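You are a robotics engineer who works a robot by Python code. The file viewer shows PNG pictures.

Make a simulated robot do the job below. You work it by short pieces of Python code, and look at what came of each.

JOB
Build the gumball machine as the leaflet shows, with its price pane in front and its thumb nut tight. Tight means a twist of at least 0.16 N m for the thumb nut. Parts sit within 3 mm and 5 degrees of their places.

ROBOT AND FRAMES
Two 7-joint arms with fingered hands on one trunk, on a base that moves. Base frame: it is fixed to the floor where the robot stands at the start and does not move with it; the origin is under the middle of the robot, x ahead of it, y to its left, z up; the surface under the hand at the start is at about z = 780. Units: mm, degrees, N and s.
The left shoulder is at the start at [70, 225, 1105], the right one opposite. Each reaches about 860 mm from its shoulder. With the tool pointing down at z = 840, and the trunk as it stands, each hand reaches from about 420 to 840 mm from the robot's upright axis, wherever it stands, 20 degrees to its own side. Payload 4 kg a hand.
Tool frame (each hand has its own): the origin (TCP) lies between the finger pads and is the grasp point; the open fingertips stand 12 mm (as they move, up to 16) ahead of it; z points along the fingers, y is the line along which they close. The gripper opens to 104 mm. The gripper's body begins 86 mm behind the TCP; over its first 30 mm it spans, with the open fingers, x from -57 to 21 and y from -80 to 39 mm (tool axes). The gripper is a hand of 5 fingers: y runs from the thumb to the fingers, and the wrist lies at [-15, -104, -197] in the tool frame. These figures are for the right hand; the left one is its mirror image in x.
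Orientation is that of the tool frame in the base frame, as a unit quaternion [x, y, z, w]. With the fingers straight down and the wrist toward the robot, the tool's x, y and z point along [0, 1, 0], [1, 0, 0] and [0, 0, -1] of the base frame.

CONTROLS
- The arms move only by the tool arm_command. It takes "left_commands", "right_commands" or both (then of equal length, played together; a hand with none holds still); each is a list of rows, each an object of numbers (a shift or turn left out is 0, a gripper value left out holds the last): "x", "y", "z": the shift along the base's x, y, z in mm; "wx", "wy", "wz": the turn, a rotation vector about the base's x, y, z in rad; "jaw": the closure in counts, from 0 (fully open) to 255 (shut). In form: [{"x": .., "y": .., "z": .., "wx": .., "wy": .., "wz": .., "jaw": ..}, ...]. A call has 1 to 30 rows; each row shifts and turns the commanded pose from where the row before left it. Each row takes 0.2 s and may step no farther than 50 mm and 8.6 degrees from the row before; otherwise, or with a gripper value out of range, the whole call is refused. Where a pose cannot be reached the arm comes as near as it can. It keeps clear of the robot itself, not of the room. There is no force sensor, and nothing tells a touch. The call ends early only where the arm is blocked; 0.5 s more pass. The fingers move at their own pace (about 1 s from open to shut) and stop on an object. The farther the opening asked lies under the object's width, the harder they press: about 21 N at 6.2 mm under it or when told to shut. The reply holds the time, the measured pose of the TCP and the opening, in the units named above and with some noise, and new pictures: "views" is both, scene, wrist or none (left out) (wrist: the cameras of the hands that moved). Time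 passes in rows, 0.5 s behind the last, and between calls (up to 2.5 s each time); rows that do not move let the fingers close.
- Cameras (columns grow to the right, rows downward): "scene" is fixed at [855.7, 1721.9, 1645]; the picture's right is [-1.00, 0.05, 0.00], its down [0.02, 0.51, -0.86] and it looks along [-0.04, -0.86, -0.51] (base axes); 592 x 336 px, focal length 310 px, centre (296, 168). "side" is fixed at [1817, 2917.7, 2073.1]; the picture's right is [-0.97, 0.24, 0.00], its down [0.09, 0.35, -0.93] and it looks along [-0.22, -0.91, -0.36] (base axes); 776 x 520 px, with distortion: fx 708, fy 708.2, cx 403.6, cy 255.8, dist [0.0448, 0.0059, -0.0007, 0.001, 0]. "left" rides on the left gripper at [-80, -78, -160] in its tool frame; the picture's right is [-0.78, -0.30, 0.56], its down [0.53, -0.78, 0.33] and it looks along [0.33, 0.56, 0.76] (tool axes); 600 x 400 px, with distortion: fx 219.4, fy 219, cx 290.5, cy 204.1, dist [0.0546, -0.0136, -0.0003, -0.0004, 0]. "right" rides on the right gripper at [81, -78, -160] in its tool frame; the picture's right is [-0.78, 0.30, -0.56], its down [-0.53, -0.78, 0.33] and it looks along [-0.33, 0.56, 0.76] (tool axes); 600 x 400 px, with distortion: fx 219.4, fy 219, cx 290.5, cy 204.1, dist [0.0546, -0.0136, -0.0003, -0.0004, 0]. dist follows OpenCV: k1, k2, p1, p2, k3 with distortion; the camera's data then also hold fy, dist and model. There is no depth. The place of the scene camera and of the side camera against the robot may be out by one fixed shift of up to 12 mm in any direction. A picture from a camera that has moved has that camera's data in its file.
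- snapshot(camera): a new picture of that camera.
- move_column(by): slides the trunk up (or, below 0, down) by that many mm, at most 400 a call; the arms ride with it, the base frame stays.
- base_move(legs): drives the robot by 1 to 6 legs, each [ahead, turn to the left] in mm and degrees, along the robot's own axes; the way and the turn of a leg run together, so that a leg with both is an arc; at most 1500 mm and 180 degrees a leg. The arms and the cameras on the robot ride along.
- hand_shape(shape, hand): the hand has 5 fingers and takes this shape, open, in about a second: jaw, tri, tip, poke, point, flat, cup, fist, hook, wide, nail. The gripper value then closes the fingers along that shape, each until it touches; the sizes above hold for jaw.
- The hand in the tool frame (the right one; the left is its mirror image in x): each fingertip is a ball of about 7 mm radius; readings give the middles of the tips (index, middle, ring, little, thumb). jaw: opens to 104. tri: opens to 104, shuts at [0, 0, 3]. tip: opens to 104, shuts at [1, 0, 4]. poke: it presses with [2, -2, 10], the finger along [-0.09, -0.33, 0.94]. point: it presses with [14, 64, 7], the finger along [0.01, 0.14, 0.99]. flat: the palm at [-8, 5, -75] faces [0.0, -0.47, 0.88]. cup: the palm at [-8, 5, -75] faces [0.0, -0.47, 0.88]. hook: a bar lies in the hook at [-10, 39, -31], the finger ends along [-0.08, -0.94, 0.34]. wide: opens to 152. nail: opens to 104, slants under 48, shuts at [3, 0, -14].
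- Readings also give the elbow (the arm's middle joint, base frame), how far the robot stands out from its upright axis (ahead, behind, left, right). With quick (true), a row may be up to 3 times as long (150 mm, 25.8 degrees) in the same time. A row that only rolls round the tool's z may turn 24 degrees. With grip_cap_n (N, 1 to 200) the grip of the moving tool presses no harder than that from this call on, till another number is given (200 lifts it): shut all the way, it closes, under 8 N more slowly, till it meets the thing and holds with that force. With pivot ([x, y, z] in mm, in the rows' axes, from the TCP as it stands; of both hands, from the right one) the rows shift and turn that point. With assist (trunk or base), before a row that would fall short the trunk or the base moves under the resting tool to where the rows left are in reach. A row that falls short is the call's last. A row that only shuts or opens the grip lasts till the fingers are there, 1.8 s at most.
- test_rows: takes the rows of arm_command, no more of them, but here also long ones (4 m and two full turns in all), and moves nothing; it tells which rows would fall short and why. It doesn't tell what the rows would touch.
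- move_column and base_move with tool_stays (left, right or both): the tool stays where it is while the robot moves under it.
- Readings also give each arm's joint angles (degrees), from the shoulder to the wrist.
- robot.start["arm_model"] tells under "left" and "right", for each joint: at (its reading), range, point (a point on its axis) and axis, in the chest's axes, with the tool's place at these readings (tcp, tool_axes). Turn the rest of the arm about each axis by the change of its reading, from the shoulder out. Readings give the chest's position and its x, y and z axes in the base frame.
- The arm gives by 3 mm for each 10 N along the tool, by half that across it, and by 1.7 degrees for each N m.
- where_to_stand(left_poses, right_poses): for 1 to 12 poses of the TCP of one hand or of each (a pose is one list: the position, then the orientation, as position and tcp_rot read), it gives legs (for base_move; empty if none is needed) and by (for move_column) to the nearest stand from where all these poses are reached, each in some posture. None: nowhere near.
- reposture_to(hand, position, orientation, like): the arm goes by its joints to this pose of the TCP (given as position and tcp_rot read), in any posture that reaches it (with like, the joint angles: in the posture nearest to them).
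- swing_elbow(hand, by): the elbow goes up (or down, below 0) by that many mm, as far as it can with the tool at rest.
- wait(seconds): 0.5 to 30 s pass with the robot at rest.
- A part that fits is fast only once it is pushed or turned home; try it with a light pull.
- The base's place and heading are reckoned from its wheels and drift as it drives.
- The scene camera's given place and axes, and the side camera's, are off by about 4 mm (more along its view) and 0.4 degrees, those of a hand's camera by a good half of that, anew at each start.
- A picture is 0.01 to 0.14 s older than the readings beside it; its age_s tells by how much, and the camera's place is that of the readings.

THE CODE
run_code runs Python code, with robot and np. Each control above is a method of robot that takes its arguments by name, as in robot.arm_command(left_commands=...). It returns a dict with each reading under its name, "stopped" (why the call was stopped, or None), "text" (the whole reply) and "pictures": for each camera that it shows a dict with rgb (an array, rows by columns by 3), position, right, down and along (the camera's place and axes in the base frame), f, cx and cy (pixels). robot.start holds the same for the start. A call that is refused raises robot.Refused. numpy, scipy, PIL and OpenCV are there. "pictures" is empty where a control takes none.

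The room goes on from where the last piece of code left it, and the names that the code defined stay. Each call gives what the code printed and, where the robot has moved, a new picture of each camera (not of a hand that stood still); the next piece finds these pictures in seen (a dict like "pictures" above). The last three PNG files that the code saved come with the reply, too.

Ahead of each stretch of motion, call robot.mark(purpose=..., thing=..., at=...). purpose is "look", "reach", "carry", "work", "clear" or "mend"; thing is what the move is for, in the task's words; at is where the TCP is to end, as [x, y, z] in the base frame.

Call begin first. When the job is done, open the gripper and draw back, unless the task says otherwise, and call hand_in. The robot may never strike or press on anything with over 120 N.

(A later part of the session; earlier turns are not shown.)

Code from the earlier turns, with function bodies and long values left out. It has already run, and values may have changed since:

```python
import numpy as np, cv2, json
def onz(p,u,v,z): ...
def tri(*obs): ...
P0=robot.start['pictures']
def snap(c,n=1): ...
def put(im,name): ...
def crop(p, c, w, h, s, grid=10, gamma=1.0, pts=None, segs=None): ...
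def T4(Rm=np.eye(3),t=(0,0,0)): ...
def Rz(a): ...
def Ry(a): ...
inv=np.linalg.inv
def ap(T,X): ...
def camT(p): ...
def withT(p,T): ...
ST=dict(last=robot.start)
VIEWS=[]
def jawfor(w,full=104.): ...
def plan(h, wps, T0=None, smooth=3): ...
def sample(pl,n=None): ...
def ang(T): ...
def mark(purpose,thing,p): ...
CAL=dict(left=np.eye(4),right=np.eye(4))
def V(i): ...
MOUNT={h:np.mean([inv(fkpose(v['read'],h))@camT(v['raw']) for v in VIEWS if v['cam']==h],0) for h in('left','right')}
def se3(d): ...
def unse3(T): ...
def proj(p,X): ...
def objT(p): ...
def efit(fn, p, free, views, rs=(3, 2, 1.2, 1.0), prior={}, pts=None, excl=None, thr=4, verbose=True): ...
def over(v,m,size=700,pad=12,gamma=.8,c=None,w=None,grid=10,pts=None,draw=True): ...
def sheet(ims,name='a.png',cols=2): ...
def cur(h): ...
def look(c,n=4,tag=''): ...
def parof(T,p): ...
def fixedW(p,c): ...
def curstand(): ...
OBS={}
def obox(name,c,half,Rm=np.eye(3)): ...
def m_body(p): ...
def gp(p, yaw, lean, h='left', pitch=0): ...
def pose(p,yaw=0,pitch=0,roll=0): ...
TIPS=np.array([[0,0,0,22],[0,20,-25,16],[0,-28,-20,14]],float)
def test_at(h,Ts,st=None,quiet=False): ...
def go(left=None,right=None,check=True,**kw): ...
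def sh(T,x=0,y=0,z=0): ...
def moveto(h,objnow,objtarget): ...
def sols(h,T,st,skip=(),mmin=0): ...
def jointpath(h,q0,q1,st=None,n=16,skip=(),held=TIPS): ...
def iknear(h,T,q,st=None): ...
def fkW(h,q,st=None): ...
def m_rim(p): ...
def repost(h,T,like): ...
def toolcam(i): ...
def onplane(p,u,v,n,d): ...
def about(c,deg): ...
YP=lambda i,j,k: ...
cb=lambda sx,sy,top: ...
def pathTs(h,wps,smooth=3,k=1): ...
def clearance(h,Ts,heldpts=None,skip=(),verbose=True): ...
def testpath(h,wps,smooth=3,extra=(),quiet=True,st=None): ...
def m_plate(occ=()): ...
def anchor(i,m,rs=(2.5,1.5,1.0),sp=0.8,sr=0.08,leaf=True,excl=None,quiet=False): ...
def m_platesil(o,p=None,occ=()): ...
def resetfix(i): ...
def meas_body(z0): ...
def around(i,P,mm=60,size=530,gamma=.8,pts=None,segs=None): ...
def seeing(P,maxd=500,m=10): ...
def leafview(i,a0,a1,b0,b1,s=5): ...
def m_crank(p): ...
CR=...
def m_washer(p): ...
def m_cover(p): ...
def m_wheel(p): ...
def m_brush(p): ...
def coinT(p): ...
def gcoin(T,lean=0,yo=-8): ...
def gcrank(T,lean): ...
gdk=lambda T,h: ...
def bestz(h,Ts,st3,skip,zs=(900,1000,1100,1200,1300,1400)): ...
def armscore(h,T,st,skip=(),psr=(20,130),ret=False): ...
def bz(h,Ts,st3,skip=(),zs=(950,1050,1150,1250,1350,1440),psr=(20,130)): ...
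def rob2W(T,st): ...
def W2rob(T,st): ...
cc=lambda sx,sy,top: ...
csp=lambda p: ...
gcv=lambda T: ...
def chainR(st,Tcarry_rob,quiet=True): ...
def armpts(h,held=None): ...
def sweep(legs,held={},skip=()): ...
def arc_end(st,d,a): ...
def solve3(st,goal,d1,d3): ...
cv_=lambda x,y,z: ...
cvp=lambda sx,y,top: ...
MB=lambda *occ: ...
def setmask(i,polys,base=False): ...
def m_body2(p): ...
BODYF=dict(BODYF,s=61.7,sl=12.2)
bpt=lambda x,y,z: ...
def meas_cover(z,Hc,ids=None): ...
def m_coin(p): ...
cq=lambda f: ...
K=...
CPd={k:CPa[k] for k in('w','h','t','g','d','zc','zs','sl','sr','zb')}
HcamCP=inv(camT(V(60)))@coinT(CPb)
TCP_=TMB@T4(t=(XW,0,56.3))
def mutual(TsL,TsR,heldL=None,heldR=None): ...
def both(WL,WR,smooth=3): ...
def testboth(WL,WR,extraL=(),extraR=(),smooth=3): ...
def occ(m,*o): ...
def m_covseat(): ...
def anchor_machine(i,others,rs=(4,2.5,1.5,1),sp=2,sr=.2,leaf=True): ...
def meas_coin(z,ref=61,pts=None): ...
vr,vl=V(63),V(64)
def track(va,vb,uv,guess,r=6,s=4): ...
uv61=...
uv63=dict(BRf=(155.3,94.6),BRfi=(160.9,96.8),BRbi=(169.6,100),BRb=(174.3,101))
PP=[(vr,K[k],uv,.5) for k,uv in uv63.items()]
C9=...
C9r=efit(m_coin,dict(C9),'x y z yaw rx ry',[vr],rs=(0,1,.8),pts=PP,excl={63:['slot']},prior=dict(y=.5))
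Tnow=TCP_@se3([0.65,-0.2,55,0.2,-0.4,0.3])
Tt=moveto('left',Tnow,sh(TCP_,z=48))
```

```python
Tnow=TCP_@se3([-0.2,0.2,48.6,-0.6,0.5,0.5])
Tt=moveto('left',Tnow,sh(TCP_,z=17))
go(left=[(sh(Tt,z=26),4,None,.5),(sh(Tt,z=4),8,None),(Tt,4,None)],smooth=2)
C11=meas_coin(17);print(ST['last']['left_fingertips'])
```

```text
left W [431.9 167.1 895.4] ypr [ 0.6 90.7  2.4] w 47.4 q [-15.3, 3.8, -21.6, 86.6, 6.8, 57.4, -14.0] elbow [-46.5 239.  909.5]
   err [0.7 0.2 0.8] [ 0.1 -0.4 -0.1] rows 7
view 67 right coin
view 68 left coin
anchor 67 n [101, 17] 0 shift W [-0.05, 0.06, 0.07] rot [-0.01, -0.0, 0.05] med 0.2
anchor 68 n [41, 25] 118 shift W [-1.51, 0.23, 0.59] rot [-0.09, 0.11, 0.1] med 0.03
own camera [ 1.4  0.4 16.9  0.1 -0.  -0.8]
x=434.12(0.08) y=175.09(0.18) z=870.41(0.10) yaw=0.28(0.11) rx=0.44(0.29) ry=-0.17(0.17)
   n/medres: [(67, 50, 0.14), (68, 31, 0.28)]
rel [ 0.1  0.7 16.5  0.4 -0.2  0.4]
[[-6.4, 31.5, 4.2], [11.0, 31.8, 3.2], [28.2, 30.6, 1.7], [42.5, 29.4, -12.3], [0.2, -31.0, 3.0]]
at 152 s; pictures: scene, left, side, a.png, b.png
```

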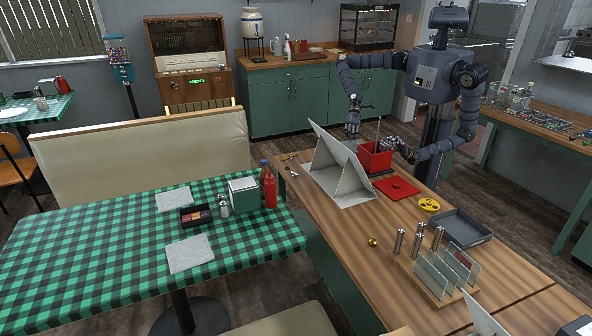

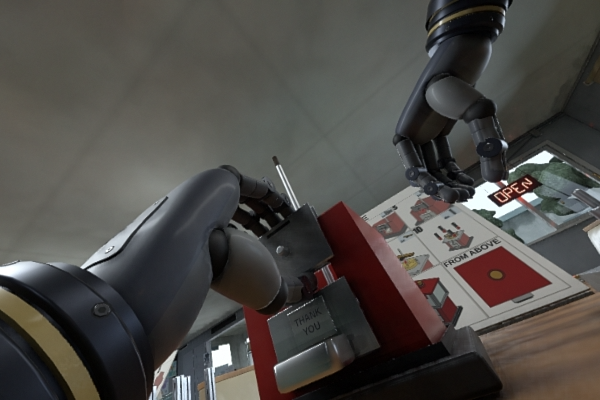

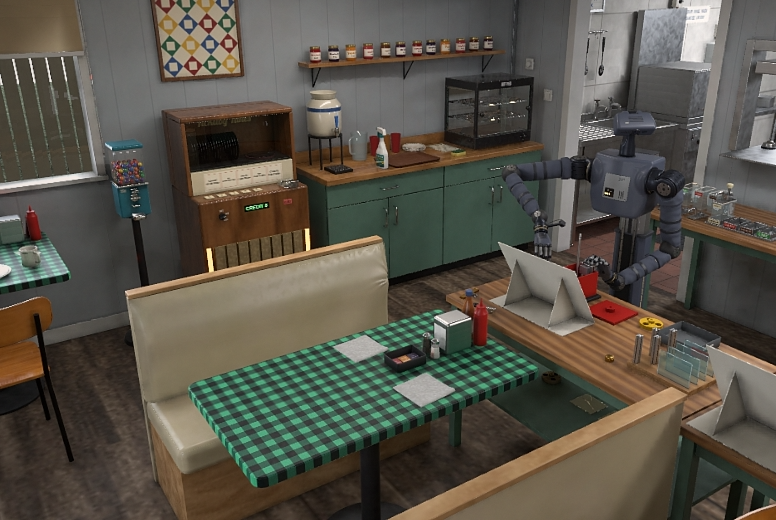

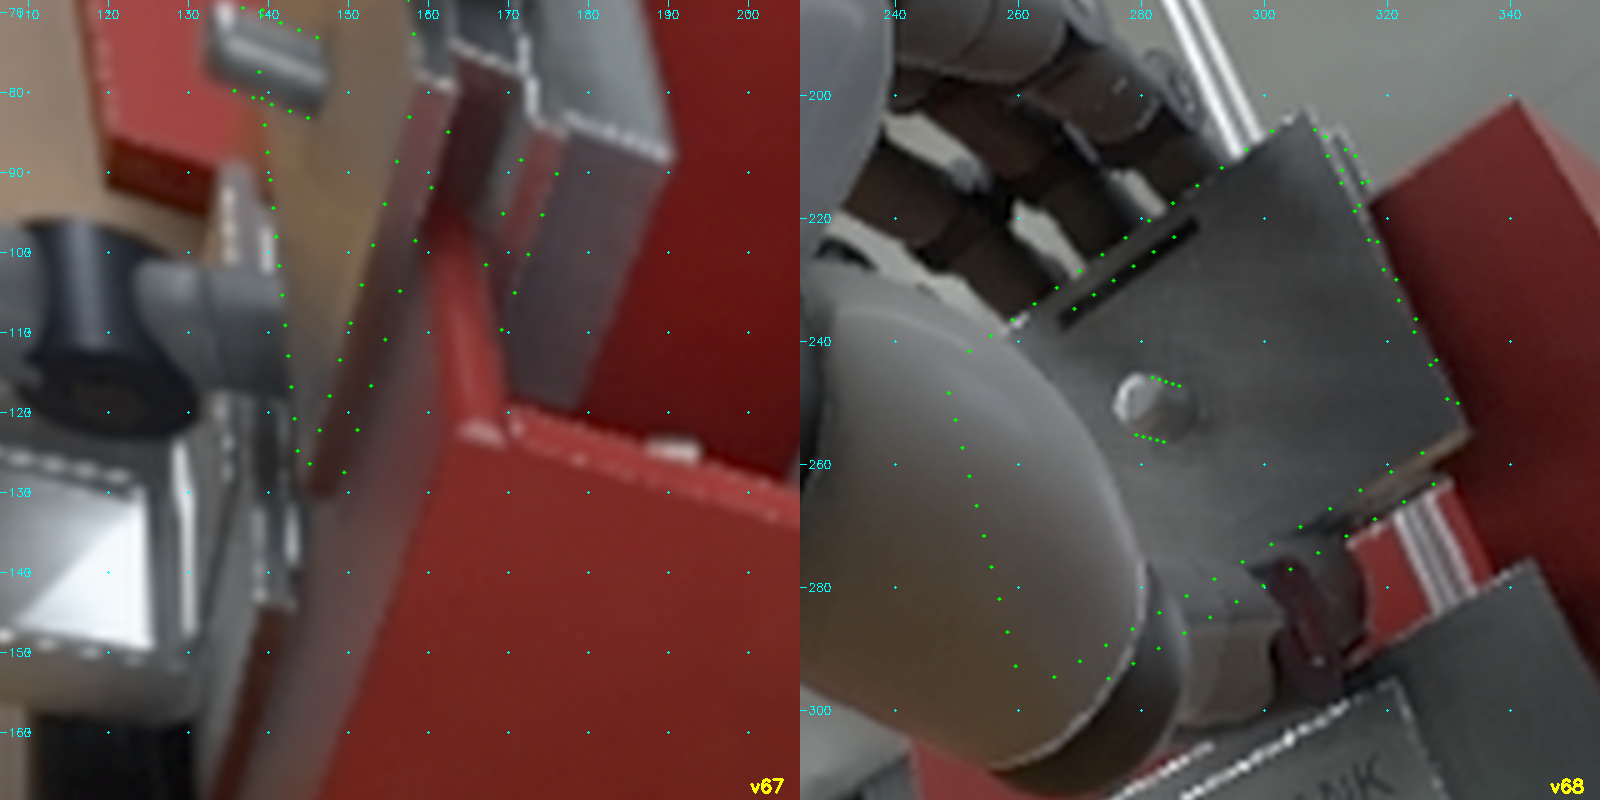

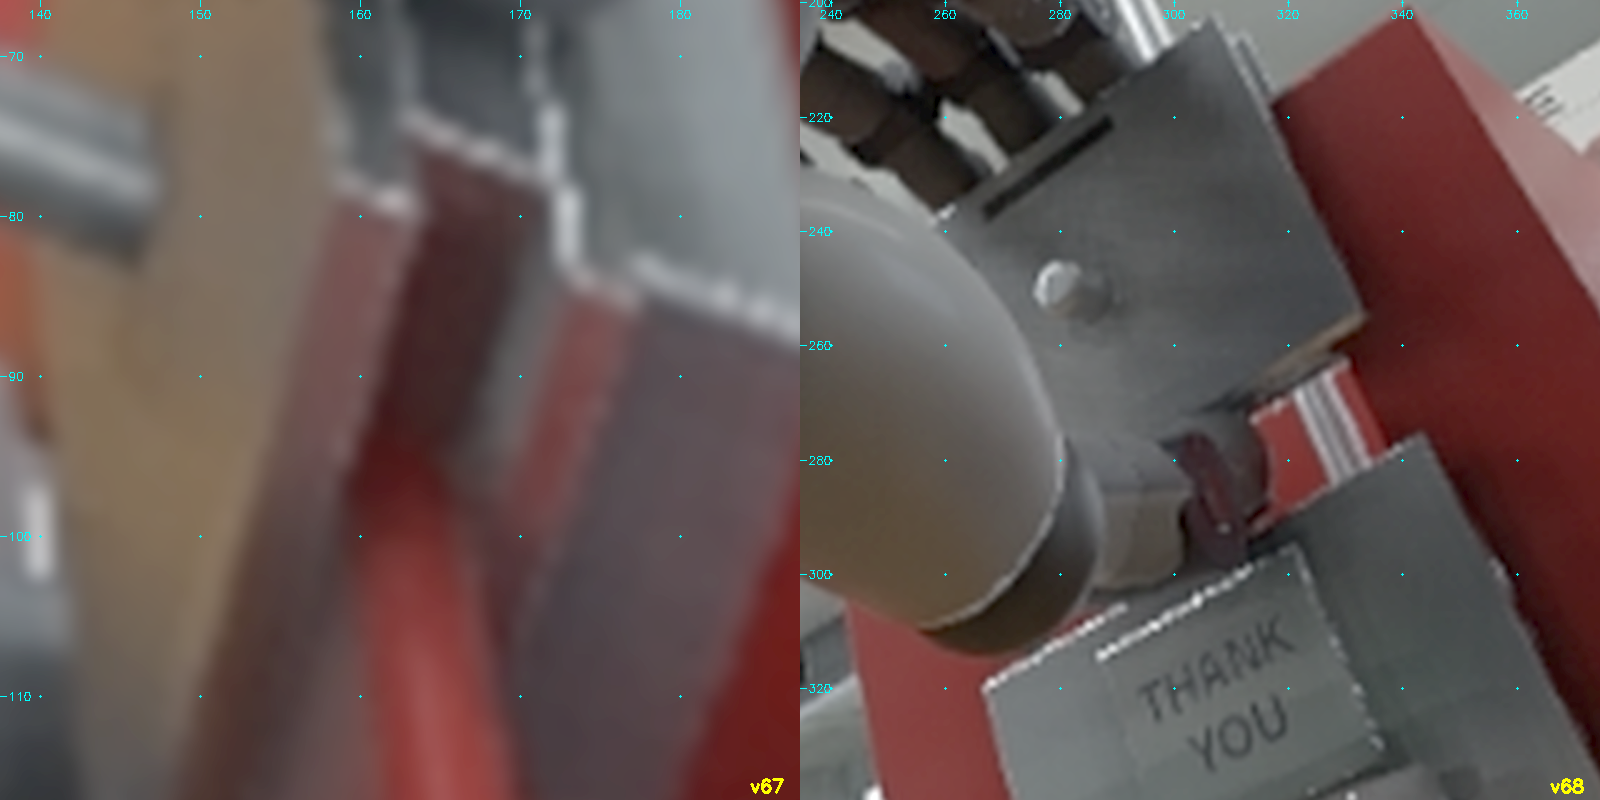

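```python
SP=ap(TCP_,np.array([[-6,0,23.]]))[0];TCR=T4(Ry(-90),SP);print(SP)
def gcrank(T,lean,dy=0): return T@gp([0,0,18],dy,lean,'right')@T4(t=(0,0,-3.6))
st=curstand();print(st)
for d,a in((90,30),(100,38),(105,45)):
    e=arc_end(st,d,a);print(np.round(e))
    for dy,lean in((0,18),(15,15),(25,15),(25,8),(30,0)):
        print('   dyaw',dy,'lean',lean,bz('right',[gcrank(objT(CR),lean,dy)],e,('bench',),zs=(1000,1080,1150,1231)),'hand',armscore('right',gcrank(objT(CR),lean,dy),(*e,1080),('bench',),ret=True)[1])
for lean in(0,8,15):
    for s3 in(st[:3],(0,60,0),(-30,40,5)):print('put lean',lean,np.round(s3),bz('right',[gcrank(TCR,lean),sh(gcrank(TCR,lean),x=-25)],s3,('body','plate'),zs=(1000,1080,1150,1231)))
```

```text
[428.  174.4 876.9]
(np.float64(2.8843557768796724), np.float64(5.38740261622124), np.float64(11.613106284382837), np.float64(1232.1999999999998))
[82. 45. 42.]
   dyaw 0 lean 18 [14, 12, 9, 3] hand {'q': [57, 61, -53, 58, 88, -50, 5], 'ps': 76, 'm': 46, 'ce': 18, 'cs': 346, 'ch': 8, 'E': [585, -187, 997]}
   dyaw 15 lean 15 [17, 14, 8, -99] hand {'q': [70, 59, -70, 47, 108, -54, -21], 'ps': 84, 'm': 35, 'ce': 21, 'cs': 348, 'ch': 6, 'E': [598, -163, 1021]}
   dyaw 25 lean 15 [16, 12, 1, -99] hand {'q': [73, 53, -73, 34, 116, -62, -39], 'ps': 84, 'm': 22, 'ce': 18, 'cs': 343, 'ch': 14, 'E': [606, -130, 1025]}
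   dyaw 25 lean 8 [10, 7, 2, -99] hand {'q': [72, 58, -72, 46, 107, -56, -32], 'ps': 84, 'm': 33, 'ce': 11, 'cs': 347, 'ch': -5, 'E': [601, -154, 1025]}
   dyaw 30 lean 0 [5, 3, 0, -10] hand {'q': [77, 60, -84, 53, 108, -50, -34], 'ps': 92, 'm': 40, 'ce': 5, 'cs': 351, 'ch': -24, 'E': [601, -165, 1042]}
[87. 55. 50.]
   dyaw 0 lean 18 [15, 12, 9, 5] hand {'q': [28, 72, -23, 67, 88, -51, 5], 'ps': 76, 'm': 54, 'ce': 18, 'cs': 350, 'ch': 8, 'E': [585, -188, 992]}
   dyaw 15 lean 15 [18, 15, 11, 1] hand {'q': [49, 73, -49, 57, 106, -53, -19], 'ps': 84, 'm': 44, 'ce': 23, 'cs': 355, 'ch': 6, 'E': [601, -169, 1018]}
   dyaw 25 lean 15 [19, 15, 9, -99] hand {'q': [58, 70, -58, 47, 114, -61, -35], 'ps': 84, 'm': 35, 'ce': 23, 'cs': 354, 'ch': 14, 'E': [611, -146, 1021]}
   dyaw 25 lean 8 [12, 9, 5, -3] hand {'q': [54, 73, -54, 56, 105, -56, -30], 'ps': 84, 'm': 44, 'ce': 14, 'cs': 355, 'ch': -5, 'E': [605, -163, 1022]}
   dyaw 30 lean 0 [6, 4, 1, -5] hand {'q': [64, 76, -71, 62, 106, -49, -32], 'ps': 92, 'm': 50, 'ce': 7, 'cs': 359, 'ch': -24, 'E': [604, -171, 1043]}
[88. 63. 57.]
   dyaw 0 lean 18 [14, 11, 8, 4] hand {'q': [-12, 74, 19, 70, 89, -52, 3], 'ps': 76, 'm': 53, 'ce': 16, 'cs': 348, 'ch': 8, 'E': [580, -178, 991]}
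   dyaw 15 lean 15 [16, 14, 10, 1] hand {'q': [3, 79, -2, 61, 107, -54, -21], 'ps': 84, 'm': 48, 'ce': 21, 'cs': 356, 'ch': 6, 'E': [597, -162, 1017]}
   dyaw 25 lean 15 [18, 14, 8, -3] hand {'q': [24, 78, -23, 52, 114, -61, -36], 'ps': 84, 'm': 39, 'ce': 21, 'cs': 356, 'ch': 14, 'E': [609, -140, 1020]}
   dyaw 25 lean 8 [10, 8, 4, -3] hand {'q': [10, 79, -9, 60, 106, -56, -31], 'ps': 84, 'm': 48, 'ce': 12, 'cs': 356, 'ch': -5, 'E': [601, -156, 1021]}
   dyaw 30 lean 0 [4, 3, 0, -5] hand {'q': [4, 84, -11, 66, 107, -50, -34], 'ps': 92, 'm': 54, 'ce': 5, 'cs': 359, 'ch': -24, 'E': [600, -164, 1043]}
put lean 0 [ 3.  5. 12.] [16, 17, 13, 7]
put lean 0 [ 0 60  0] [18, 19, 15, 9]
put lean 0 [-30  40   5] [18, 19, 18, 11]
put lean 8 [ 3.  5. 12.] [20, 22, 20, 14]
put lean 8 [ 0 60  0] [22, 22, 22, 16]
put lean 8 [-30  40   5] [23, 24, 22, 17]
put lean 15 [ 3.  5. 12.] [24, 26, 22, 16]
put lean 15 [ 0 60  0] [26, 26, 26, 20]
put lean 15 [-30  40   5] [28, 28, 26, 21]
at 152 s; pictures: none, as the robot has not moved
```

```python
Sn=fixedW(snap('scene',6),'S');Dn=fixedW(snap('side',6),'D')
def boxsegs(k):
    Ti,hf=OBS[k];T=inv(Ti);c=np.array([[x,y,z] for x in(-1,1) for y in(-1,1) for z in(-1,1)])*hf;c=ap(T,c)
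    return [(c[a],c[b]) for a in range(8) for b in range(a+1,8) if bin(a^b).count('1')==1]
sg=sum([boxsegs(k) for k in('gus0','gusb0','gus1','gusb1','foot')],[])
sheet([crop(Sn,(335,165),100,100,8,gamma=.8),crop(Dn,(540,290),100,100,8,gamma=.8),crop(Sn,(335,165),100,100,8,gamma=.8,segs=sg),crop(Dn,(540,290),100,100,8,gamma=.8,segs=sg)],'a.png')
```

```text
at 152 s; pictures: a.png
```

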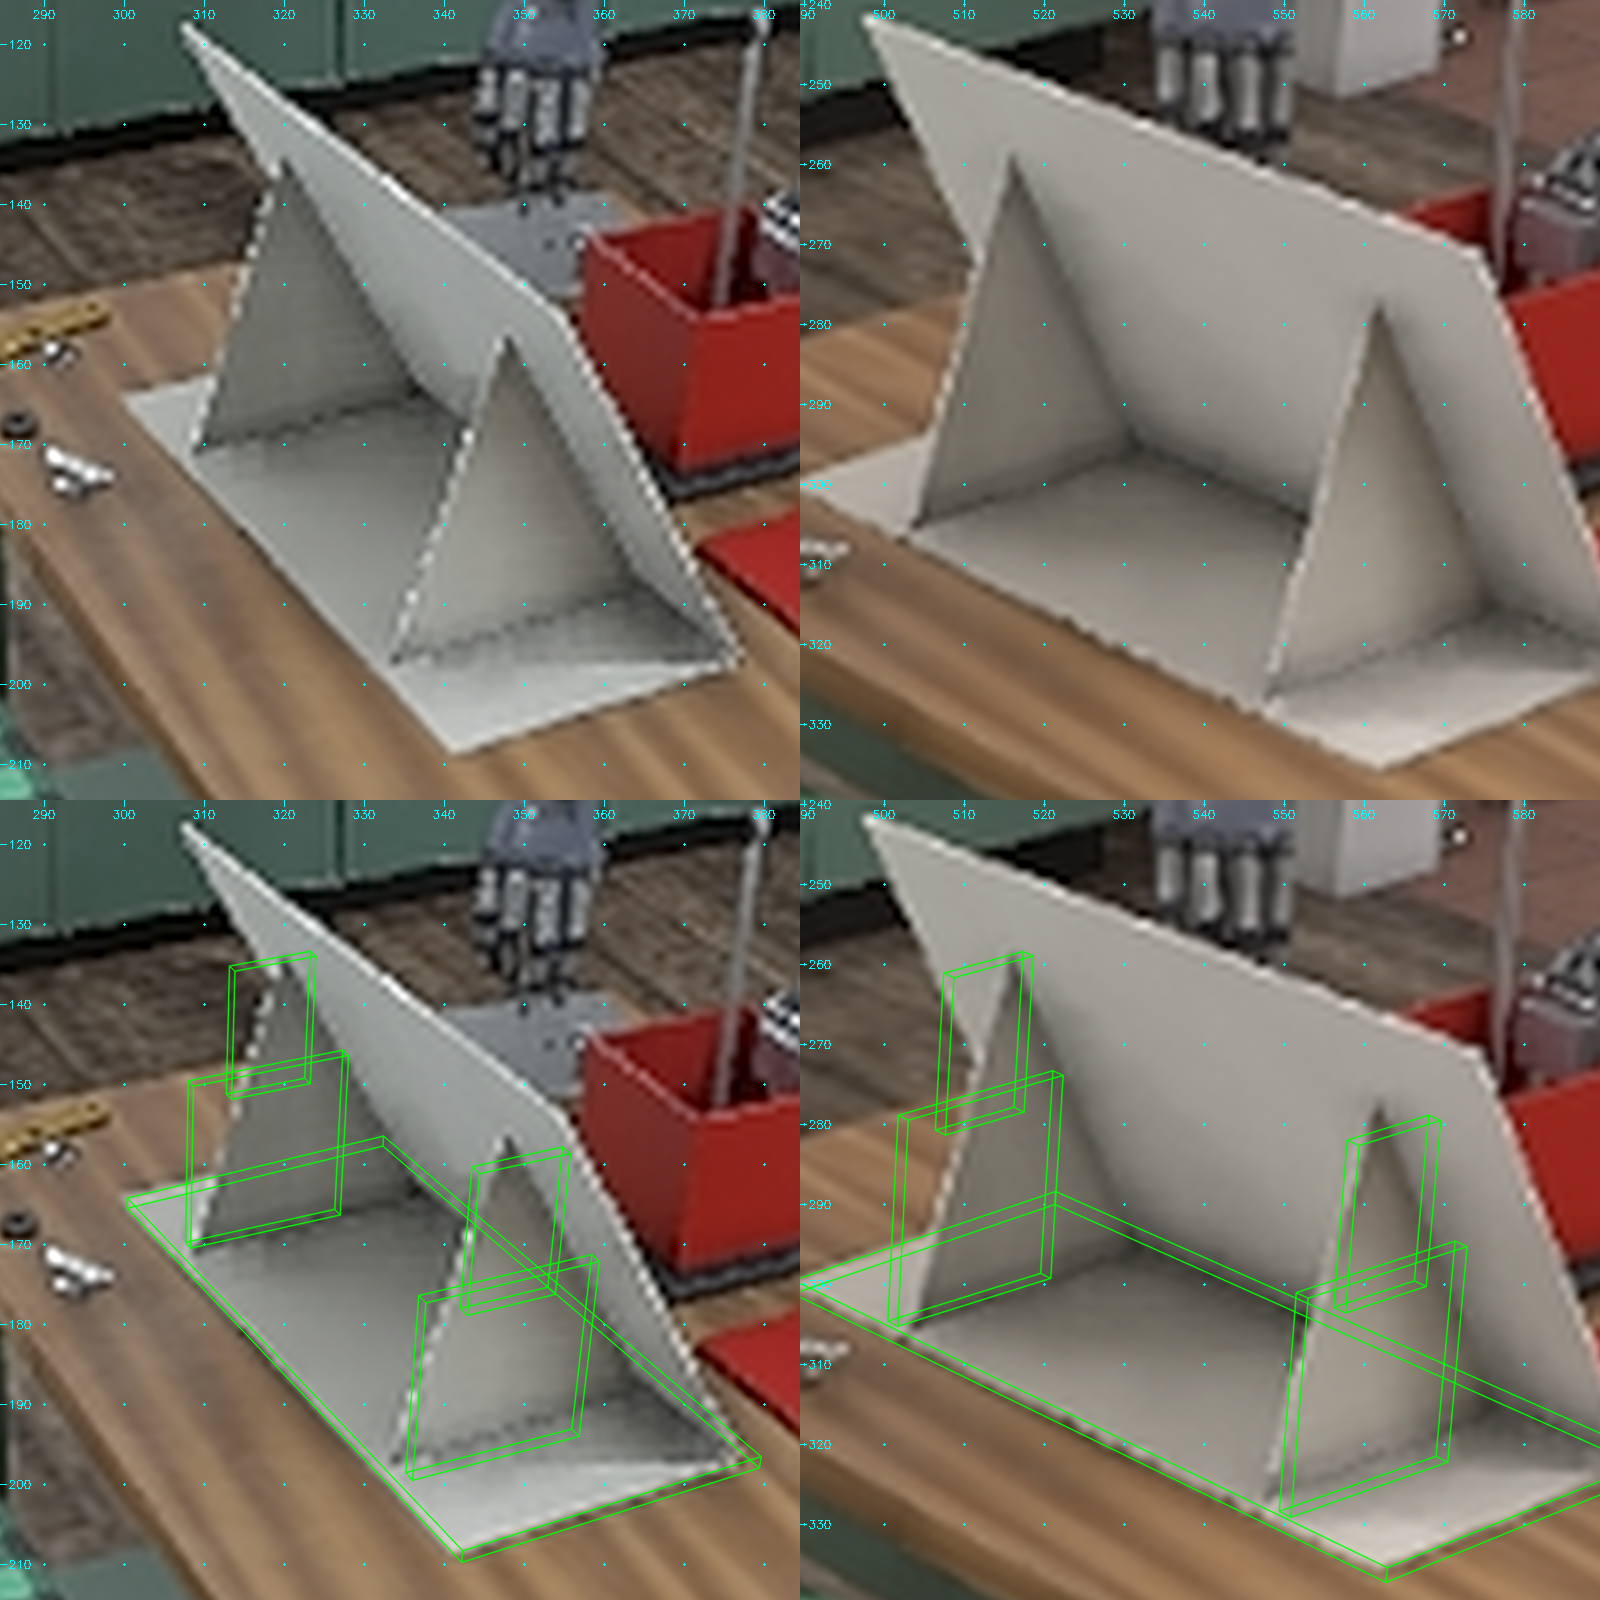

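```python
for k in('gus0','gusb0','gus1','gusb1'):OBS.pop(k)
for k,(a,b) in dict(gus1=(((320.3,134.3),(516.3,258.7)),((308.8,171),(504,305))),gus0=(((348,156.5),(561.7,277.3)),((333,197.3),(548,326.5)))).items():
    A=tri((Sn,*a[0]),(Dn,*a[1]))[0];B=tri((Sn,*b[0]),(Dn,*b[1]))[0];print(A.round(),B.round(),onz(Sn,*b[0],784).round())
    u_=(A-B)/np.linalg.norm(A-B);n_=np.cross([0,1,0],u_);n_/=np.linalg.norm(n_);Rm=np.c_[n_,np.cross(u_,n_),u_]
    obox(k,(A+B)/2-n_*15,(15,5,np.linalg.norm(A-B)/2),Rm)
def gcrank(T,lean,dy=0,off=-5): return T@T4(Rz(dy))@gp([0,off,16.3],0,lean,'right')@T4(t=(0,0,-3.6))
for d,a in((95,35),(100,42)):
    e=arc_end(st,d,a);print(np.round(e))
    for dy,lean in((0,25),(12,25),(20,25),(12,30)):
        print('   dyaw',dy,'lean',lean,bz('right',[gcrank(objT(CR),lean,dy)],e,('bench',),zs=(1000,1080,1150,1231)),armscore('right',gcrank(objT(CR),lean,dy),(*e,1080),('bench',),ret=True)[1])
print(bz('right',[gcrank(TCR,25),sh(gcrank(TCR,25),x=-25)],st[:3],('body','plate'),zs=(1000,1080,1150,1231)));sols('right',gcrank(TCR,25),(*st[:3],1080),('body','plate'))
e=arc_end(st,100,40);sols('right',gcrank(objT(CR),25,12),(*e,1080),('bench',))
```

```text
[764.  77. 987.] [825.  83. 792.] [820.  71. 784.]
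[756. 330. 989.] [820. 338. 796.] [812. 324. 784.]
[85. 51. 47.]
   dyaw 0 lean 25 [31, 28, 24, 13] {'q': [50, 71, -51, 58, 107, -47, -3], 'ps': 84, 'm': 45, 'ce': 42, 'cs': 353, 'ch': 40, 'E': [589, -189, 1010]}
   dyaw 12 lean 25 [28, 24, 15, -99] {'q': [48, 59, -27, 43, 95, -66, -22], 'ps': 60, 'm': 31, 'ce': 38, 'cs': 340, 'ch': 49, 'E': [597, -142, 976]}
   dyaw 20 lean 25 [18, 13, -99, -99] {'q': [58, 54, -28, 28, 92, -74, -36], 'ps': 52, 'm': 16, 'ce': 21, 'cs': 339, 'ch': 55, 'E': [610, -103, 989]}
   dyaw 12 lean 30 [24, 18, 4, -99] {'q': [48, 51, -4, 36, 78, -76, -26], 'ps': 36, 'm': 23, 'ce': 29, 'cs': 329, 'ch': 58, 'E': [598, -108, 957]}
[85. 58. 54.]
   dyaw 0 lean 25 [29, 27, 23, 14] {'q': [17, 81, -24, 62, 115, -44, -7], 'ps': 92, 'm': 48, 'ce': 40, 'cs': 358, 'ch': 40, 'E': [590, -184, 1029]}
   dyaw 12 lean 25 [31, 26, 20, -99] {'q': [35, 75, -35, 49, 118, -58, -25], 'ps': 84, 'm': 36, 'ce': 40, 'cs': 355, 'ch': 49, 'E': [603, -152, 1012]}
   dyaw 20 lean 25 [24, 19, 7, -99] {'q': [46, 70, -38, 37, 115, -69, -36], 'ps': 76, 'm': 24, 'ce': 29, 'cs': 352, 'ch': 55, 'E': [614, -119, 1005]}
   dyaw 12 lean 30 [28, 23, 13, -99] {'q': [31, 66, -8, 42, 101, -70, -25], 'ps': 60, 'm': 29, 'ce': 39, 'cs': 343, 'ch': 58, 'E': [601, -127, 973]}
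[26, 33, 31, 25]
  ps 6..84 best 36 s=34 [22, 15, -83, 104, -104, -73, 101] hand 30
  ps 6..84 best 36 s=34 [22, 15, -83, 104, 76, 73, -79] hand 30
  ps 12..120 best 84 s=28 [44, 73, -44, 48, 118, -58, -25] hand 49
  ps 12..126 best 108 s=25 [79, 76, -100, 48, -35, 50, 147] hand 49
at 152 s; pictures: none, as the robot has not moved
```

```python
st=curstand();SRk=(*arc_end(st,95,35),1141);SHk=(*st[:3],1141)
Tl=cur('left');Tr=cur('right')
Tobs=pose([425,322,890],-62,8);c=withT(P0['left'],Tobs@MOUNT['left']@CAL['left']);print(c['position'].round(),proj(c,np.array([SP,SP+[-40,0,0],SP+[0,-60,30],SP+[0,60,-70]])).round().tolist(),armscore('left',Tobs,SHk,ret=True))
Tstage=gp([730,-135,900],32,22,'right')
gk=gcrank(objT(CR),25,4);print(gk[:3,3])
WL=[(sh(Tl,z=4.5,x=-22),8,None),(sh(Tl,z=10,x=-55),22,None),(pose([375,260,960],-30,50),40,None),(sh(Tobs,z=90),40,None)]
WR=[(sh(Tr,y=-1),1/3,None),(pose([620,-70,915],45,8),25,None),(Tstage,25,None)]
testboth(WL,WR);A,B=both(WL,WR);print(mutual(A,B));clearance('left',A,TIPS[:,:3]);clearance('right',B,TIPS[:,:3])
WK=[(gp([850,-60,880],33,25,'right'),40,None),(sh(gk,z=45,y=-25),35,None),(sh(gk,z=18),18,None),(gk,10,None)]
mid=[tuple(np.array(st)*(1-t)+np.array((*SRk[:3],st[3]))*t) for t in(.33,.66,1)]
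test_at('right',[w[0] for w in WR]+[Tstage]*4+[w[0] for w in WK],[None]*3+mid+[SRk]*5)
Ts=sample(plan('right',WK,T0=Tstage))[0];clearance('right',Ts,TIPS[:,:3],skip=('bench',));print([int(armscore('right',T,SRk,('bench',),psr=(70,125))) for T in Ts])
```

```text
[ 308.  370. 1036.] [[318.0, 129.0], [350.0, 116.0], [311.0, 74.0], [340.0, 200.0]] (36, {'q': [32, 55, -25, 107, 94, -74, -43], 'ps': 60, 'm': 36, 'ce': 219, 'cs': 300, 'ch': 81, 'E': [89, 523, 982]})
[910.2  81.8 799.6]
right hand would fall short: row 15, 16, 17, 18, 19, 20 (row 15: joint 7 at its end (1 is at the shoulder); short by 12.0 mm and 2.0 degrees; another posture of the arm reaches the last pose; with assist the robot looks for a place from which the rows are in reach)
left 
[138, 139, 144, 150, 160, 176, 189, 208, 228, 248, 269, 289, 309, 328, 347, 366, 387, 409, 431, 448, 455]
hand [27, 29, 35, 43, 55, 66, 77, 82, 83, 86, 92, 101, 108, 112, 115, 119, 123, 128, 133, 135, 136]
held [-1, 1, 7, 15, 28, 45, 54, 56, 59, 62, 67, 72, 78, 81, 83, 86, 91, 97, 104, 110, 112]
hand [68, 68, 68, 68, 68, 69, 73, 81, 91, 101, 100, 97, 95, 94, 96, 92, 93, 98, 107, 115, 118]
held [65, 65, 65, 65, 65, 67, 74, 86, 97, 106, 105, 100, 93, 87, 83, 84, 89, 98, 109, 119, 120]
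right right hand would fall short: row 3, 4, 5, 6, 7, 8, 9, 10, 11 (row 3: joint 7 at its end (1 is at the shoulder); short by 82.0 mm and 16.0 degrees; another posture of the arm reaches the last pose; with assist the robot looks for a place from which the rows are in reach)
hand [118, 114, 104, 100, 87, 60, 32, 7, 5, 18, 27, 33, 38, 42, 43]
held [122, 119, 113, 113, 118, 104, 91, 88, 91, 92, 86, 78, 72, 68, 67]
[26, 28, 32, 36, 35, 47, 43, 40, 36, 32, 30, 27, 24, 24, 24]
at 152 s; pictures: scene, side
```

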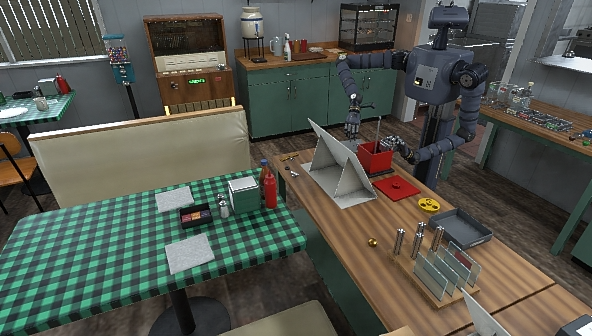

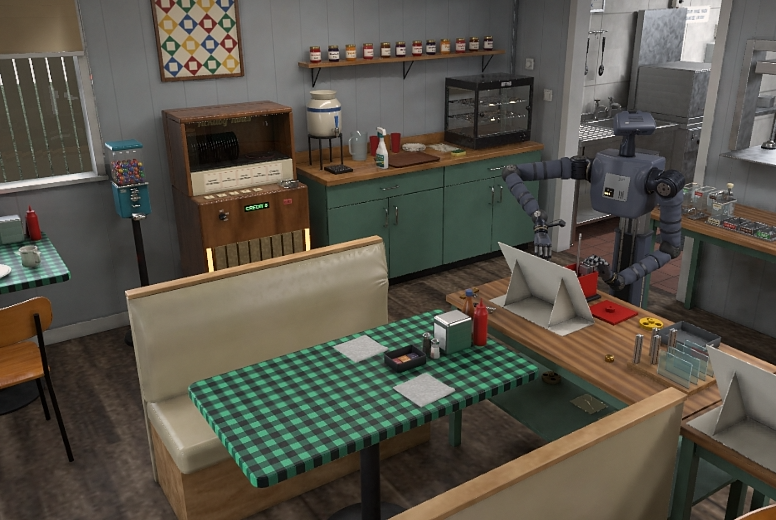

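```python
q0=np.array(ST['last']['right_joint angles'])
for Tst in (gp([730,-150,900],32,22,'right'),gp([700,-200,930],32,22,'right')):
    sols('right',Tst,st)
Tstage=gp([720,-160,915],32,22,'right')
for like in([70,45,-85,70,110,-30,-20],[50,40,-60,70,80,-35,0]):
    q1=iknear('right',Tstage,np.array(like));print(q1.round());print(jointpath('right',q0,q1,held=np.array([[0,60,0,12],[0,-60,0,12],[-40,60,-10,12]],float)))
```

```text
ps -24..120 best 24 s=38 [49, 25, -9, 50, 59, -75, -24] hand 133
  ps -24..138 best 114 s=26 [84, 41, -114, 50, -32, 40, 146] hand 133
  ps -24..126 best 60 s=50 [51, 46, -39, 62, 89, -65, -17] hand 177
  ps -24..132 best 114 s=25 [91, 52, -117, 62, -34, 40, 147] hand 177
[ 72.  47. -83.  55. 117. -48. -21.]
[([524, 16, 897], 26), ([518, 28, 900], 34), ([523, 44, 917], 34), ([542, 59, 945], 49), ([575, 67, 978], 70), ([622, 62, 1010], 52), ([675, 42, 1036], 24), ([729, 6, 1051], -7), ([776, -42, 1053], -11), ([810, -95, 1039], 21), ([828, -147, 1013], 71), ([828, -189, 979], 113), ([814, -215, 943], 130), ([790, -223, 913], 110), ([763, -213, 895], 100), ([738, -189, 895], 103), ([720, -160, 915], 112)]
[ 59.  43. -54.  55.  96. -58. -17.]
[([524, 16, 897], 26), ([521, 37, 909], 27), ([527, 61, 936], 34), ([548, 81, 974], 63), ([583, 90, 1018], 80), ([630, 84, 1062], 64), ([684, 61, 1097], 43), ([739, 20, 1120], 15), ([788, -33, 1124], 11), ([825, -91, 1109], 33), ([846, -147, 1078], 78), ([849, -191, 1034], 115), ([836, -219, 986], 148), ([811, -226, 943], 143), ([779, -215, 914], 120), ([747, -190, 903], 112), ([720, -160, 915], 112)]
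at 152 s; pictures: none, as the robot has not moved
```

```python
Tstage=gp([750,-150,890],32,24,'right')
Tcar=rob2W(W2rob(sh(Tstage,z=90),SRk),st);print(Tcar[:3,3],ang(Tcar));sols('right',Tcar,st)
hl=np.array([[0,25,0,12],[0,-25,0,12],[-40,25,-10,12]],float)
for like in([30,70,-50,80,100,-30,0],[20,45,-20,80,70,-45,0]):
    q1=iknear('right',Tcar,np.array(like));print(q1.round());print(jointpath('right',q0,q1,held=hl))
WK=[(gp([860,-85,870],33,25,'right'),40,None),(gp([910,0,855],33,25,'right'),35,None),(sh(gk,z=40,y=-15),35,None),(sh(gk,z=18),18,None),(gk,10,None)]
Ts=sample(plan('right',WK,T0=Tstage))[0];clearance('right',Ts,TIPS[:,:3],skip=('bench',));print([int(armscore('right',T,SRk,('bench',),psr=(70,125))) for T in Ts])
for ps in(60,75,90,105,120): print(ps,armscore('right',gk,SRk,('bench',),psr=(ps,ps+1),ret=True))
```

```text
[ 432.7 -540.8  980. ] [-3.  0. 24.]
  ps 6..78 best 48 s=31 [-30, 49, 65, 90, 86, -84, -13] hand 363
  ps 30..126 best 102 s=29 [87, 118, -103, 90, 130, -47, -26] hand 363
  ps 6..78 best 18 s=10 [-4, 40, 68, 90, -115, 105, 162] hand 363
  ps 30..144 best 120 s=31 [60, 116, -92, 90, -26, 39, 139] hand 363
[ 69. 117. -96.  90. 145. -41. -35.]
[([524, 16, 897], 40), ([512, -1, 894], 35), ([511, -13, 907], 52), ([526, -26, 929], 71), ([556, -49, 955], 92), ([596, -89, 978], 123), ([636, -148, 994], 150), ([667, -224, 999], 180), ([681, -310, 993], 205), ([673, -395, 978], 154), ([644, -470, 957], 161), ([600, -527, 934], 180), ([549, -560, 917], 220), ([501, -572, 909], 265), ([463, -566, 915], 305), ([441, -553, 938], 335), ([433, -541, 980], 350)]
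[-21.  46.  65.  90.  79. -91. -14.]
[([524, 16, 897], 40), ([503, 70, 937], 33), ([499, 109, 1001], 42), ([517, 123, 1079], 43), ([557, 104, 1156], 95), ([610, 51, 1218], 175), ([667, -33, 1254], 183), ([714, -137, 1257], 194), ([743, -248, 1227], 233), ([747, -353, 1172], 203), ([727, -438, 1104], 115), ([687, -500, 1036], 101), ([636, -535, 980], 140), ([582, -550, 943], 195), ([529, -552, 932], 251), ([480, -547, 945], 303), ([433, -541, 980], 350)]
hand [137, 134, 128, 124, 98, 74, 49, 30, 19, 21, 26, 33, 38, 42, 43]
held [142, 140, 138, 140, 123, 108, 98, 97, 99, 94, 86, 78, 72, 68, 67]
[30, 30, 34, 31, 42, 40, 36, 33, 31, 31, 30, 26, 24, 24, 24]
60 (21, {'q': [37, 57, -20, 46, 90, -56, -16], 'ps': 60, 'm': 34, 'ce': 31, 'cs': 327, 'ch': 43, 'E': [581, -148, 1002]})
75 (23, {'q': [42, 62, -38, 46, 105, -50, -17], 'ps': 75, 'm': 34, 'ce': 35, 'cs': 338, 'ch': 43, 'E': [588, -158, 1027]})
90 (24, {'q': [52, 65, -61, 46, 121, -45, -20], 'ps': 90, 'm': 34, 'ce': 36, 'cs': 347, 'ch': 43, 'E': [596, -162, 1054]})
105 (23, {'q': [65, 67, -87, 46, 138, -40, -26], 'ps': 105, 'm': 25, 'ce': 34, 'cs': 352, 'ch': 43, 'E': [604, -159, 1080]})
120 (20, {'q': [79, 66, -114, 46, -21, 37, 146], 'ps': 120, 'm': 26, 'ce': 31, 'cs': 355, 'ch': 43, 'E': [611, -148, 1105]})
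at 152 s; pictures: none, as the robot has not moved
```

```python
def rolls(T,deg,n=4): return [T@T4(Rz(deg*(k+1)/n)) for k in range(n)]
Tf=pose([640,-260,950],30,25)
for sg in(1,-1):
    print(sg);test_at('right',[Tf]+rolls(Tf,360*sg))
pk=gcrank(TCR,25);print(pk[:3,3],pk[:3,:3].round(2))
for SRk_ in[(*arc_end(st,95,35),1141),(*arc_end(st,103,26),1141),(*arc_end(st,103,26),1100)]:
  for sg in(1,-1):
    seq=[Tf]+rolls(Tf,360*sg)+[Tstage]+[w[0] for w in WK[:3]]+[gk,sh(gk,z=50,y=-20),WK[1][0],WK[0][0],Tstage]
    print(np.round(SRk_),sg,end=' ');test_at('right',seq,[None]*5+[SRk_]*9)
```

```text
1
right every row is in reach
-1
right right hand would fall short: row 2, 3, 4, 5 (row 2: joint 3, 5 at its end (1 is at the shoulder); short by 2.0 mm and 65.0 degrees; another posture of the arm reaches the last pose; with assist the robot looks for a place from which the rows are in reach)
[408.4 167.9 876.9] [[-0.4  0.   0.9]
 [ 0.9  0.   0.4]
 [ 0.   1.  -0. ]]
[  85.   51.   47. 1141.] 1 right every row is in reach
[  85.   51.   47. 1141.] -1 right right hand would fall short: row 2, 3, 4, 5, 9, 10, 11 (row 2: joint 3, 5 at its end (1 is at the shoulder); short by 2.0 mm and 65.0 degrees; another posture of the arm reaches the last pose; with assist the robot looks for a place from which the rows are in reach)
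[  96.   48.   38. 1141.] 1 right every row is in reach
[  96.   48.   38. 1141.] -1 right right hand would fall short: row 2, 3, 4, 5, 6, 7, 8, 9, 10, 11, 12, 13, 14 (row 2: joint 3, 5 at its end (1 is at the shoulder); short by 2.0 mm and 65.0 degrees; another posture of the arm reaches the last pose; with assist the robot looks for a place from which the rows are in reach)
[  96.   48.   38. 1100.] 1 right every row is in reach
[  96.   48.   38. 1100.] -1 right right hand would fall short: row 2, 3, 4, 5, 6, 9, 10, 11 (row 2: joint 3, 5 at its end (1 is at the shoulder); short by 2.0 mm and 65.0 degrees; another posture of the arm reaches the last pose; with assist the robot looks for a place from which the rows are in reach)
at 152 s; pictures: scene, side
```

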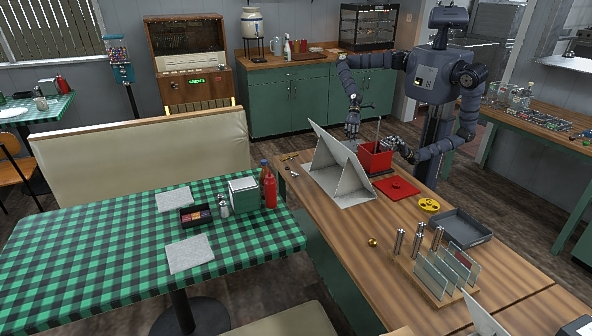

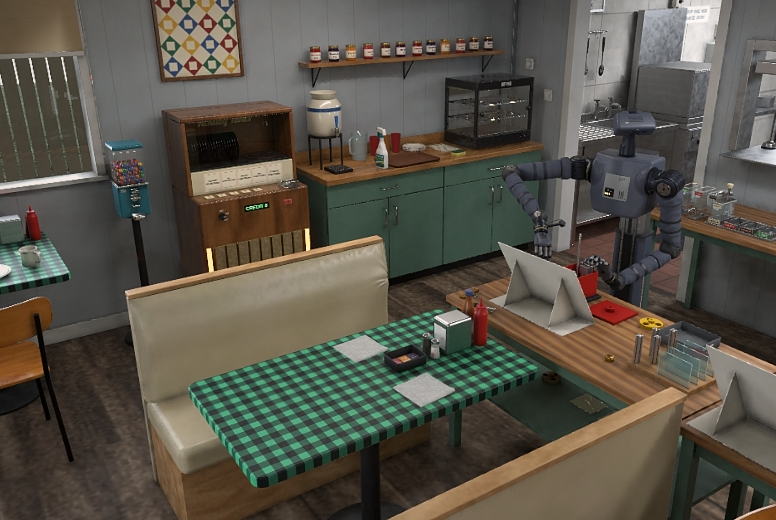

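```python
mark('clear','coin plate',sh(Tobs,z=90))
Tl=cur('left')
WL=[(sh(Tl,z=4),1.5,jawfor(58)),(sh(Tl,z=4.2),0.15,None),(sh(Tl,z=3.5,x=-16),5,None),(sh(Tl,z=10,x=-50),20,None),(pose([375,260,960],-30,50),40,None),(sh(Tobs,z=90),40,None)]
print(testpath('left',WL,smooth=2)[0])
go(left=WL,smooth=2)
vr=look('right',6,'coin plate seated');vl=look('left',6,'coin plate seated')
CPF=parof(TCP_,CPd)
for i in(vr['id'],vl['id']):anchor_machine(i,[m_coin(CPF)],leaf=i==vl['id'])
vr,vl=V(vr['id']),V(vl['id'])
f=lambda p:occ(m_coin(p),m_body(BODYF))
CPF=efit(f,CPF,'x y z',[vr,vl],rs=(2,1.2,1,.8),excl=['slot','botb']);print(unse3(inv(TCP_)@coinT(CPF)).round(2))
sheet([over(vr,f(CPF),size=800,pad=30,gamma=.7),over(vl,f(CPF),size=800,pad=30,gamma=.7)],'a.png')
```

```text
True
left W [425.4 322.8 977.9] ypr [-62.    7.9  -0.1] w 57.8 q [103.3, 67.2, -119.8, 106.8, -50.3, 39.8, 120.8] elbow [ 105.7  558.1 1256. ]
   err [ 0.4  0.8 -2.1] [0.  0.1 0. ] rows 24
view 69 right coin plate seated
view 70 left coin plate seated
anchor 69 n [109, 32] 0 shift W [-0.52, 0.14, 2.13] rot [0.01, -0.13, -0.18] med 0.27
anchor 70 n [81, 32] 167 shift W [-1.43, -0.21, 1.62] rot [-0.03, 0.04, -0.16] med 0.02
x=434.17(0.05) y=174.46(0.12) z=854.34(0.12)
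   n/medres: [(69, 61, 0.32), (70, 62, 0.23)]
[0.2 0.1 0.4 0.  0.  0. ]
at 158 s; pictures: scene, left, side, a.png
```

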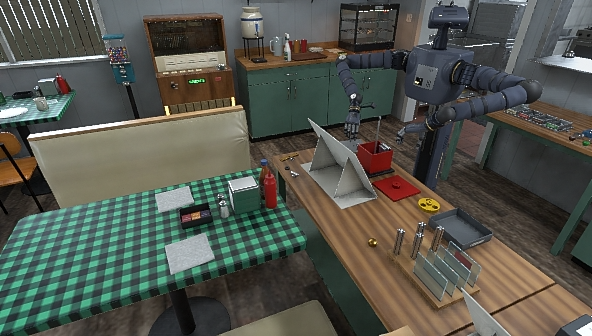

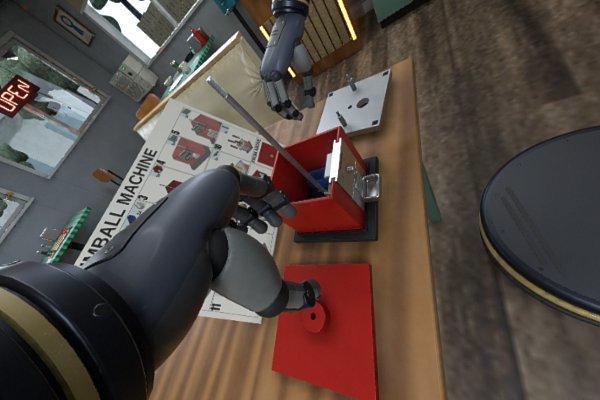

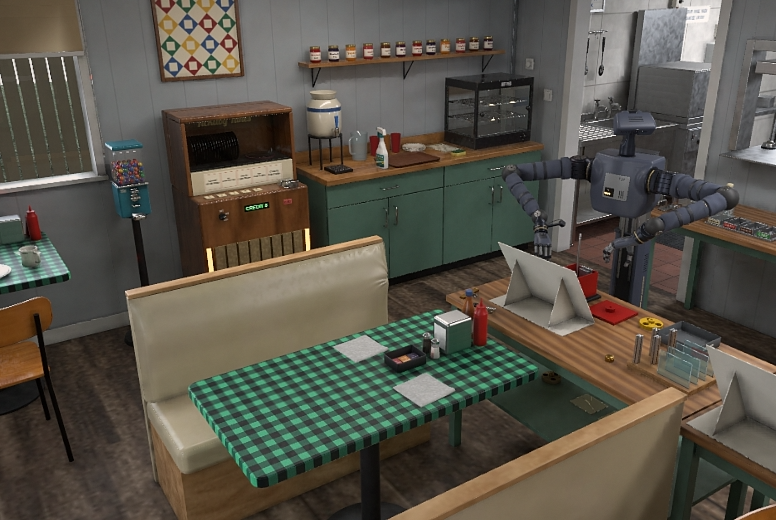

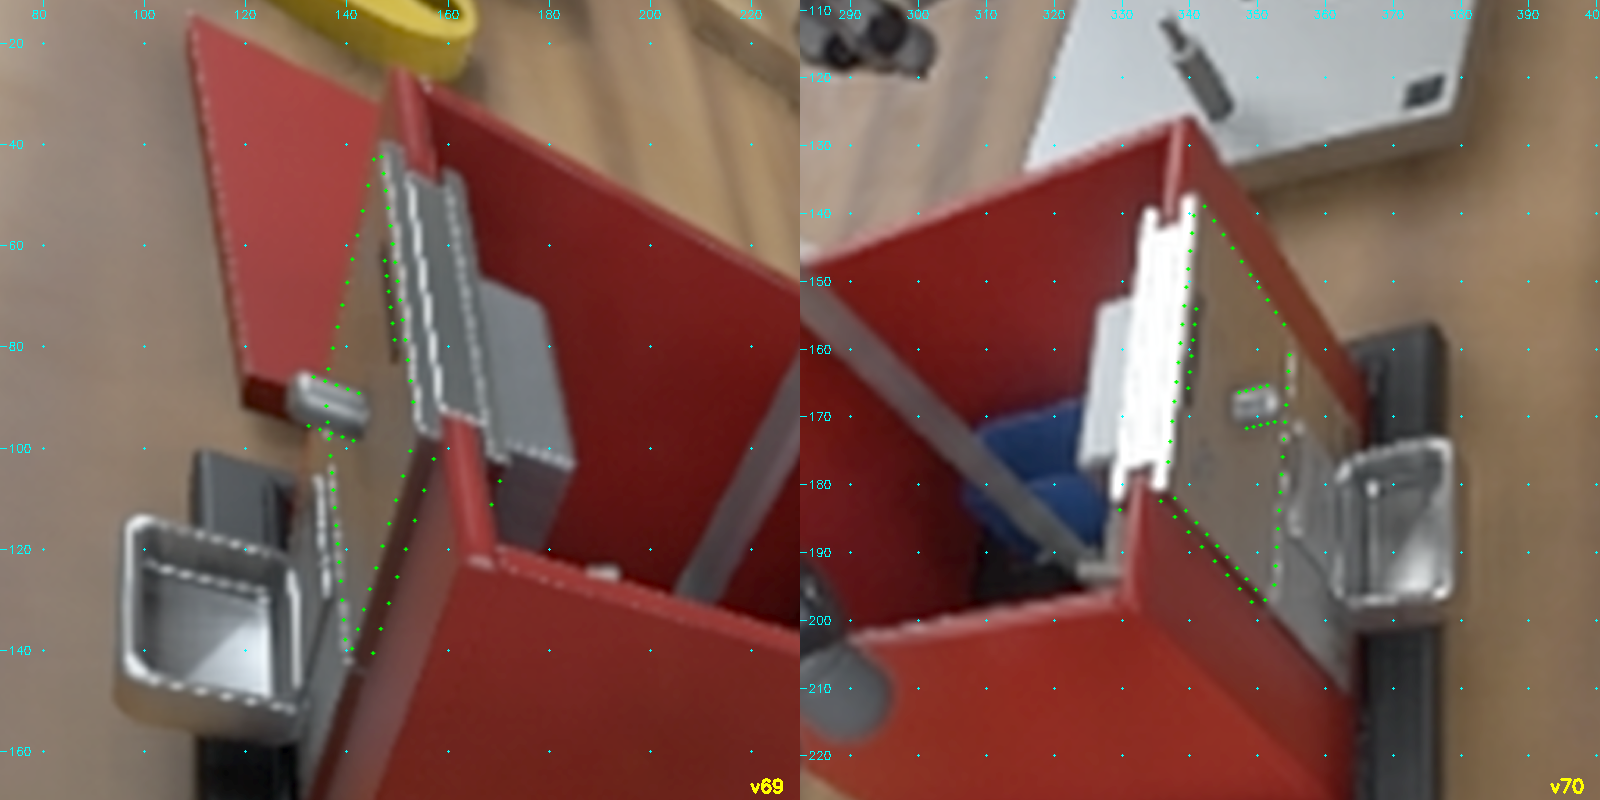

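```python
st=curstand();SRk=(*arc_end(st,100,30),st[3]-90)
Tcar=rob2W(W2rob(sh(Tstage,z=90),SRk),st);print(Tcar[:3,3],ang(Tcar))
q0=np.array(ST['last']['right_joint angles'])
q1=iknear('right',Tcar,np.array([69,110,-96,90,140,-41,-35]));print(q1.round());jp=jointpath('right',q0,q1,held=hl);print(jp)
assert min(d for _,d in jp)>30
mark('reach','crank',gk)
repost('right',Tcar,q1)
```

```text
[ 473.8 -496.4  980. ] [ 2. -0. 24.]
[ 67. 111. -91.  92. 141. -40. -30.]
[([526, 16, 896], 39), ([512, 2, 895], 35), ([510, -6, 908], 53), ([523, -15, 931], 69), ([551, -34, 958], 90), ([590, -68, 983], 117), ([632, -121, 999], 131), ([666, -189, 1006], 167), ([685, -268, 1001], 203), ([685, -348, 986], 169), ([665, -420, 964], 152), ([630, -475, 942], 159), ([586, -511, 924], 186), ([543, -525, 915], 223), ([507, -522, 919], 260), ([484, -509, 940], 289), ([474, -496, 980], 308)]
right W [ 473.8 -496.6  979.9] ypr [ 2.2 -0.  24.3] w 20.7 q [66.6, 110.7, -90.0, 91.4, 140.8, -40.6, -29.7] elbow [  91.2 -530.2 1270.7]
['time_s: 165.0', 'trunk travel left (down, up): [-726.0, 214.0]', 'robot x, y, heading: [4.7, 1.8, 32.2]', 'stands out: [541.0, 270.0, 597.0, 721.0]']
at 165 s; pictures: scene, right, side
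```

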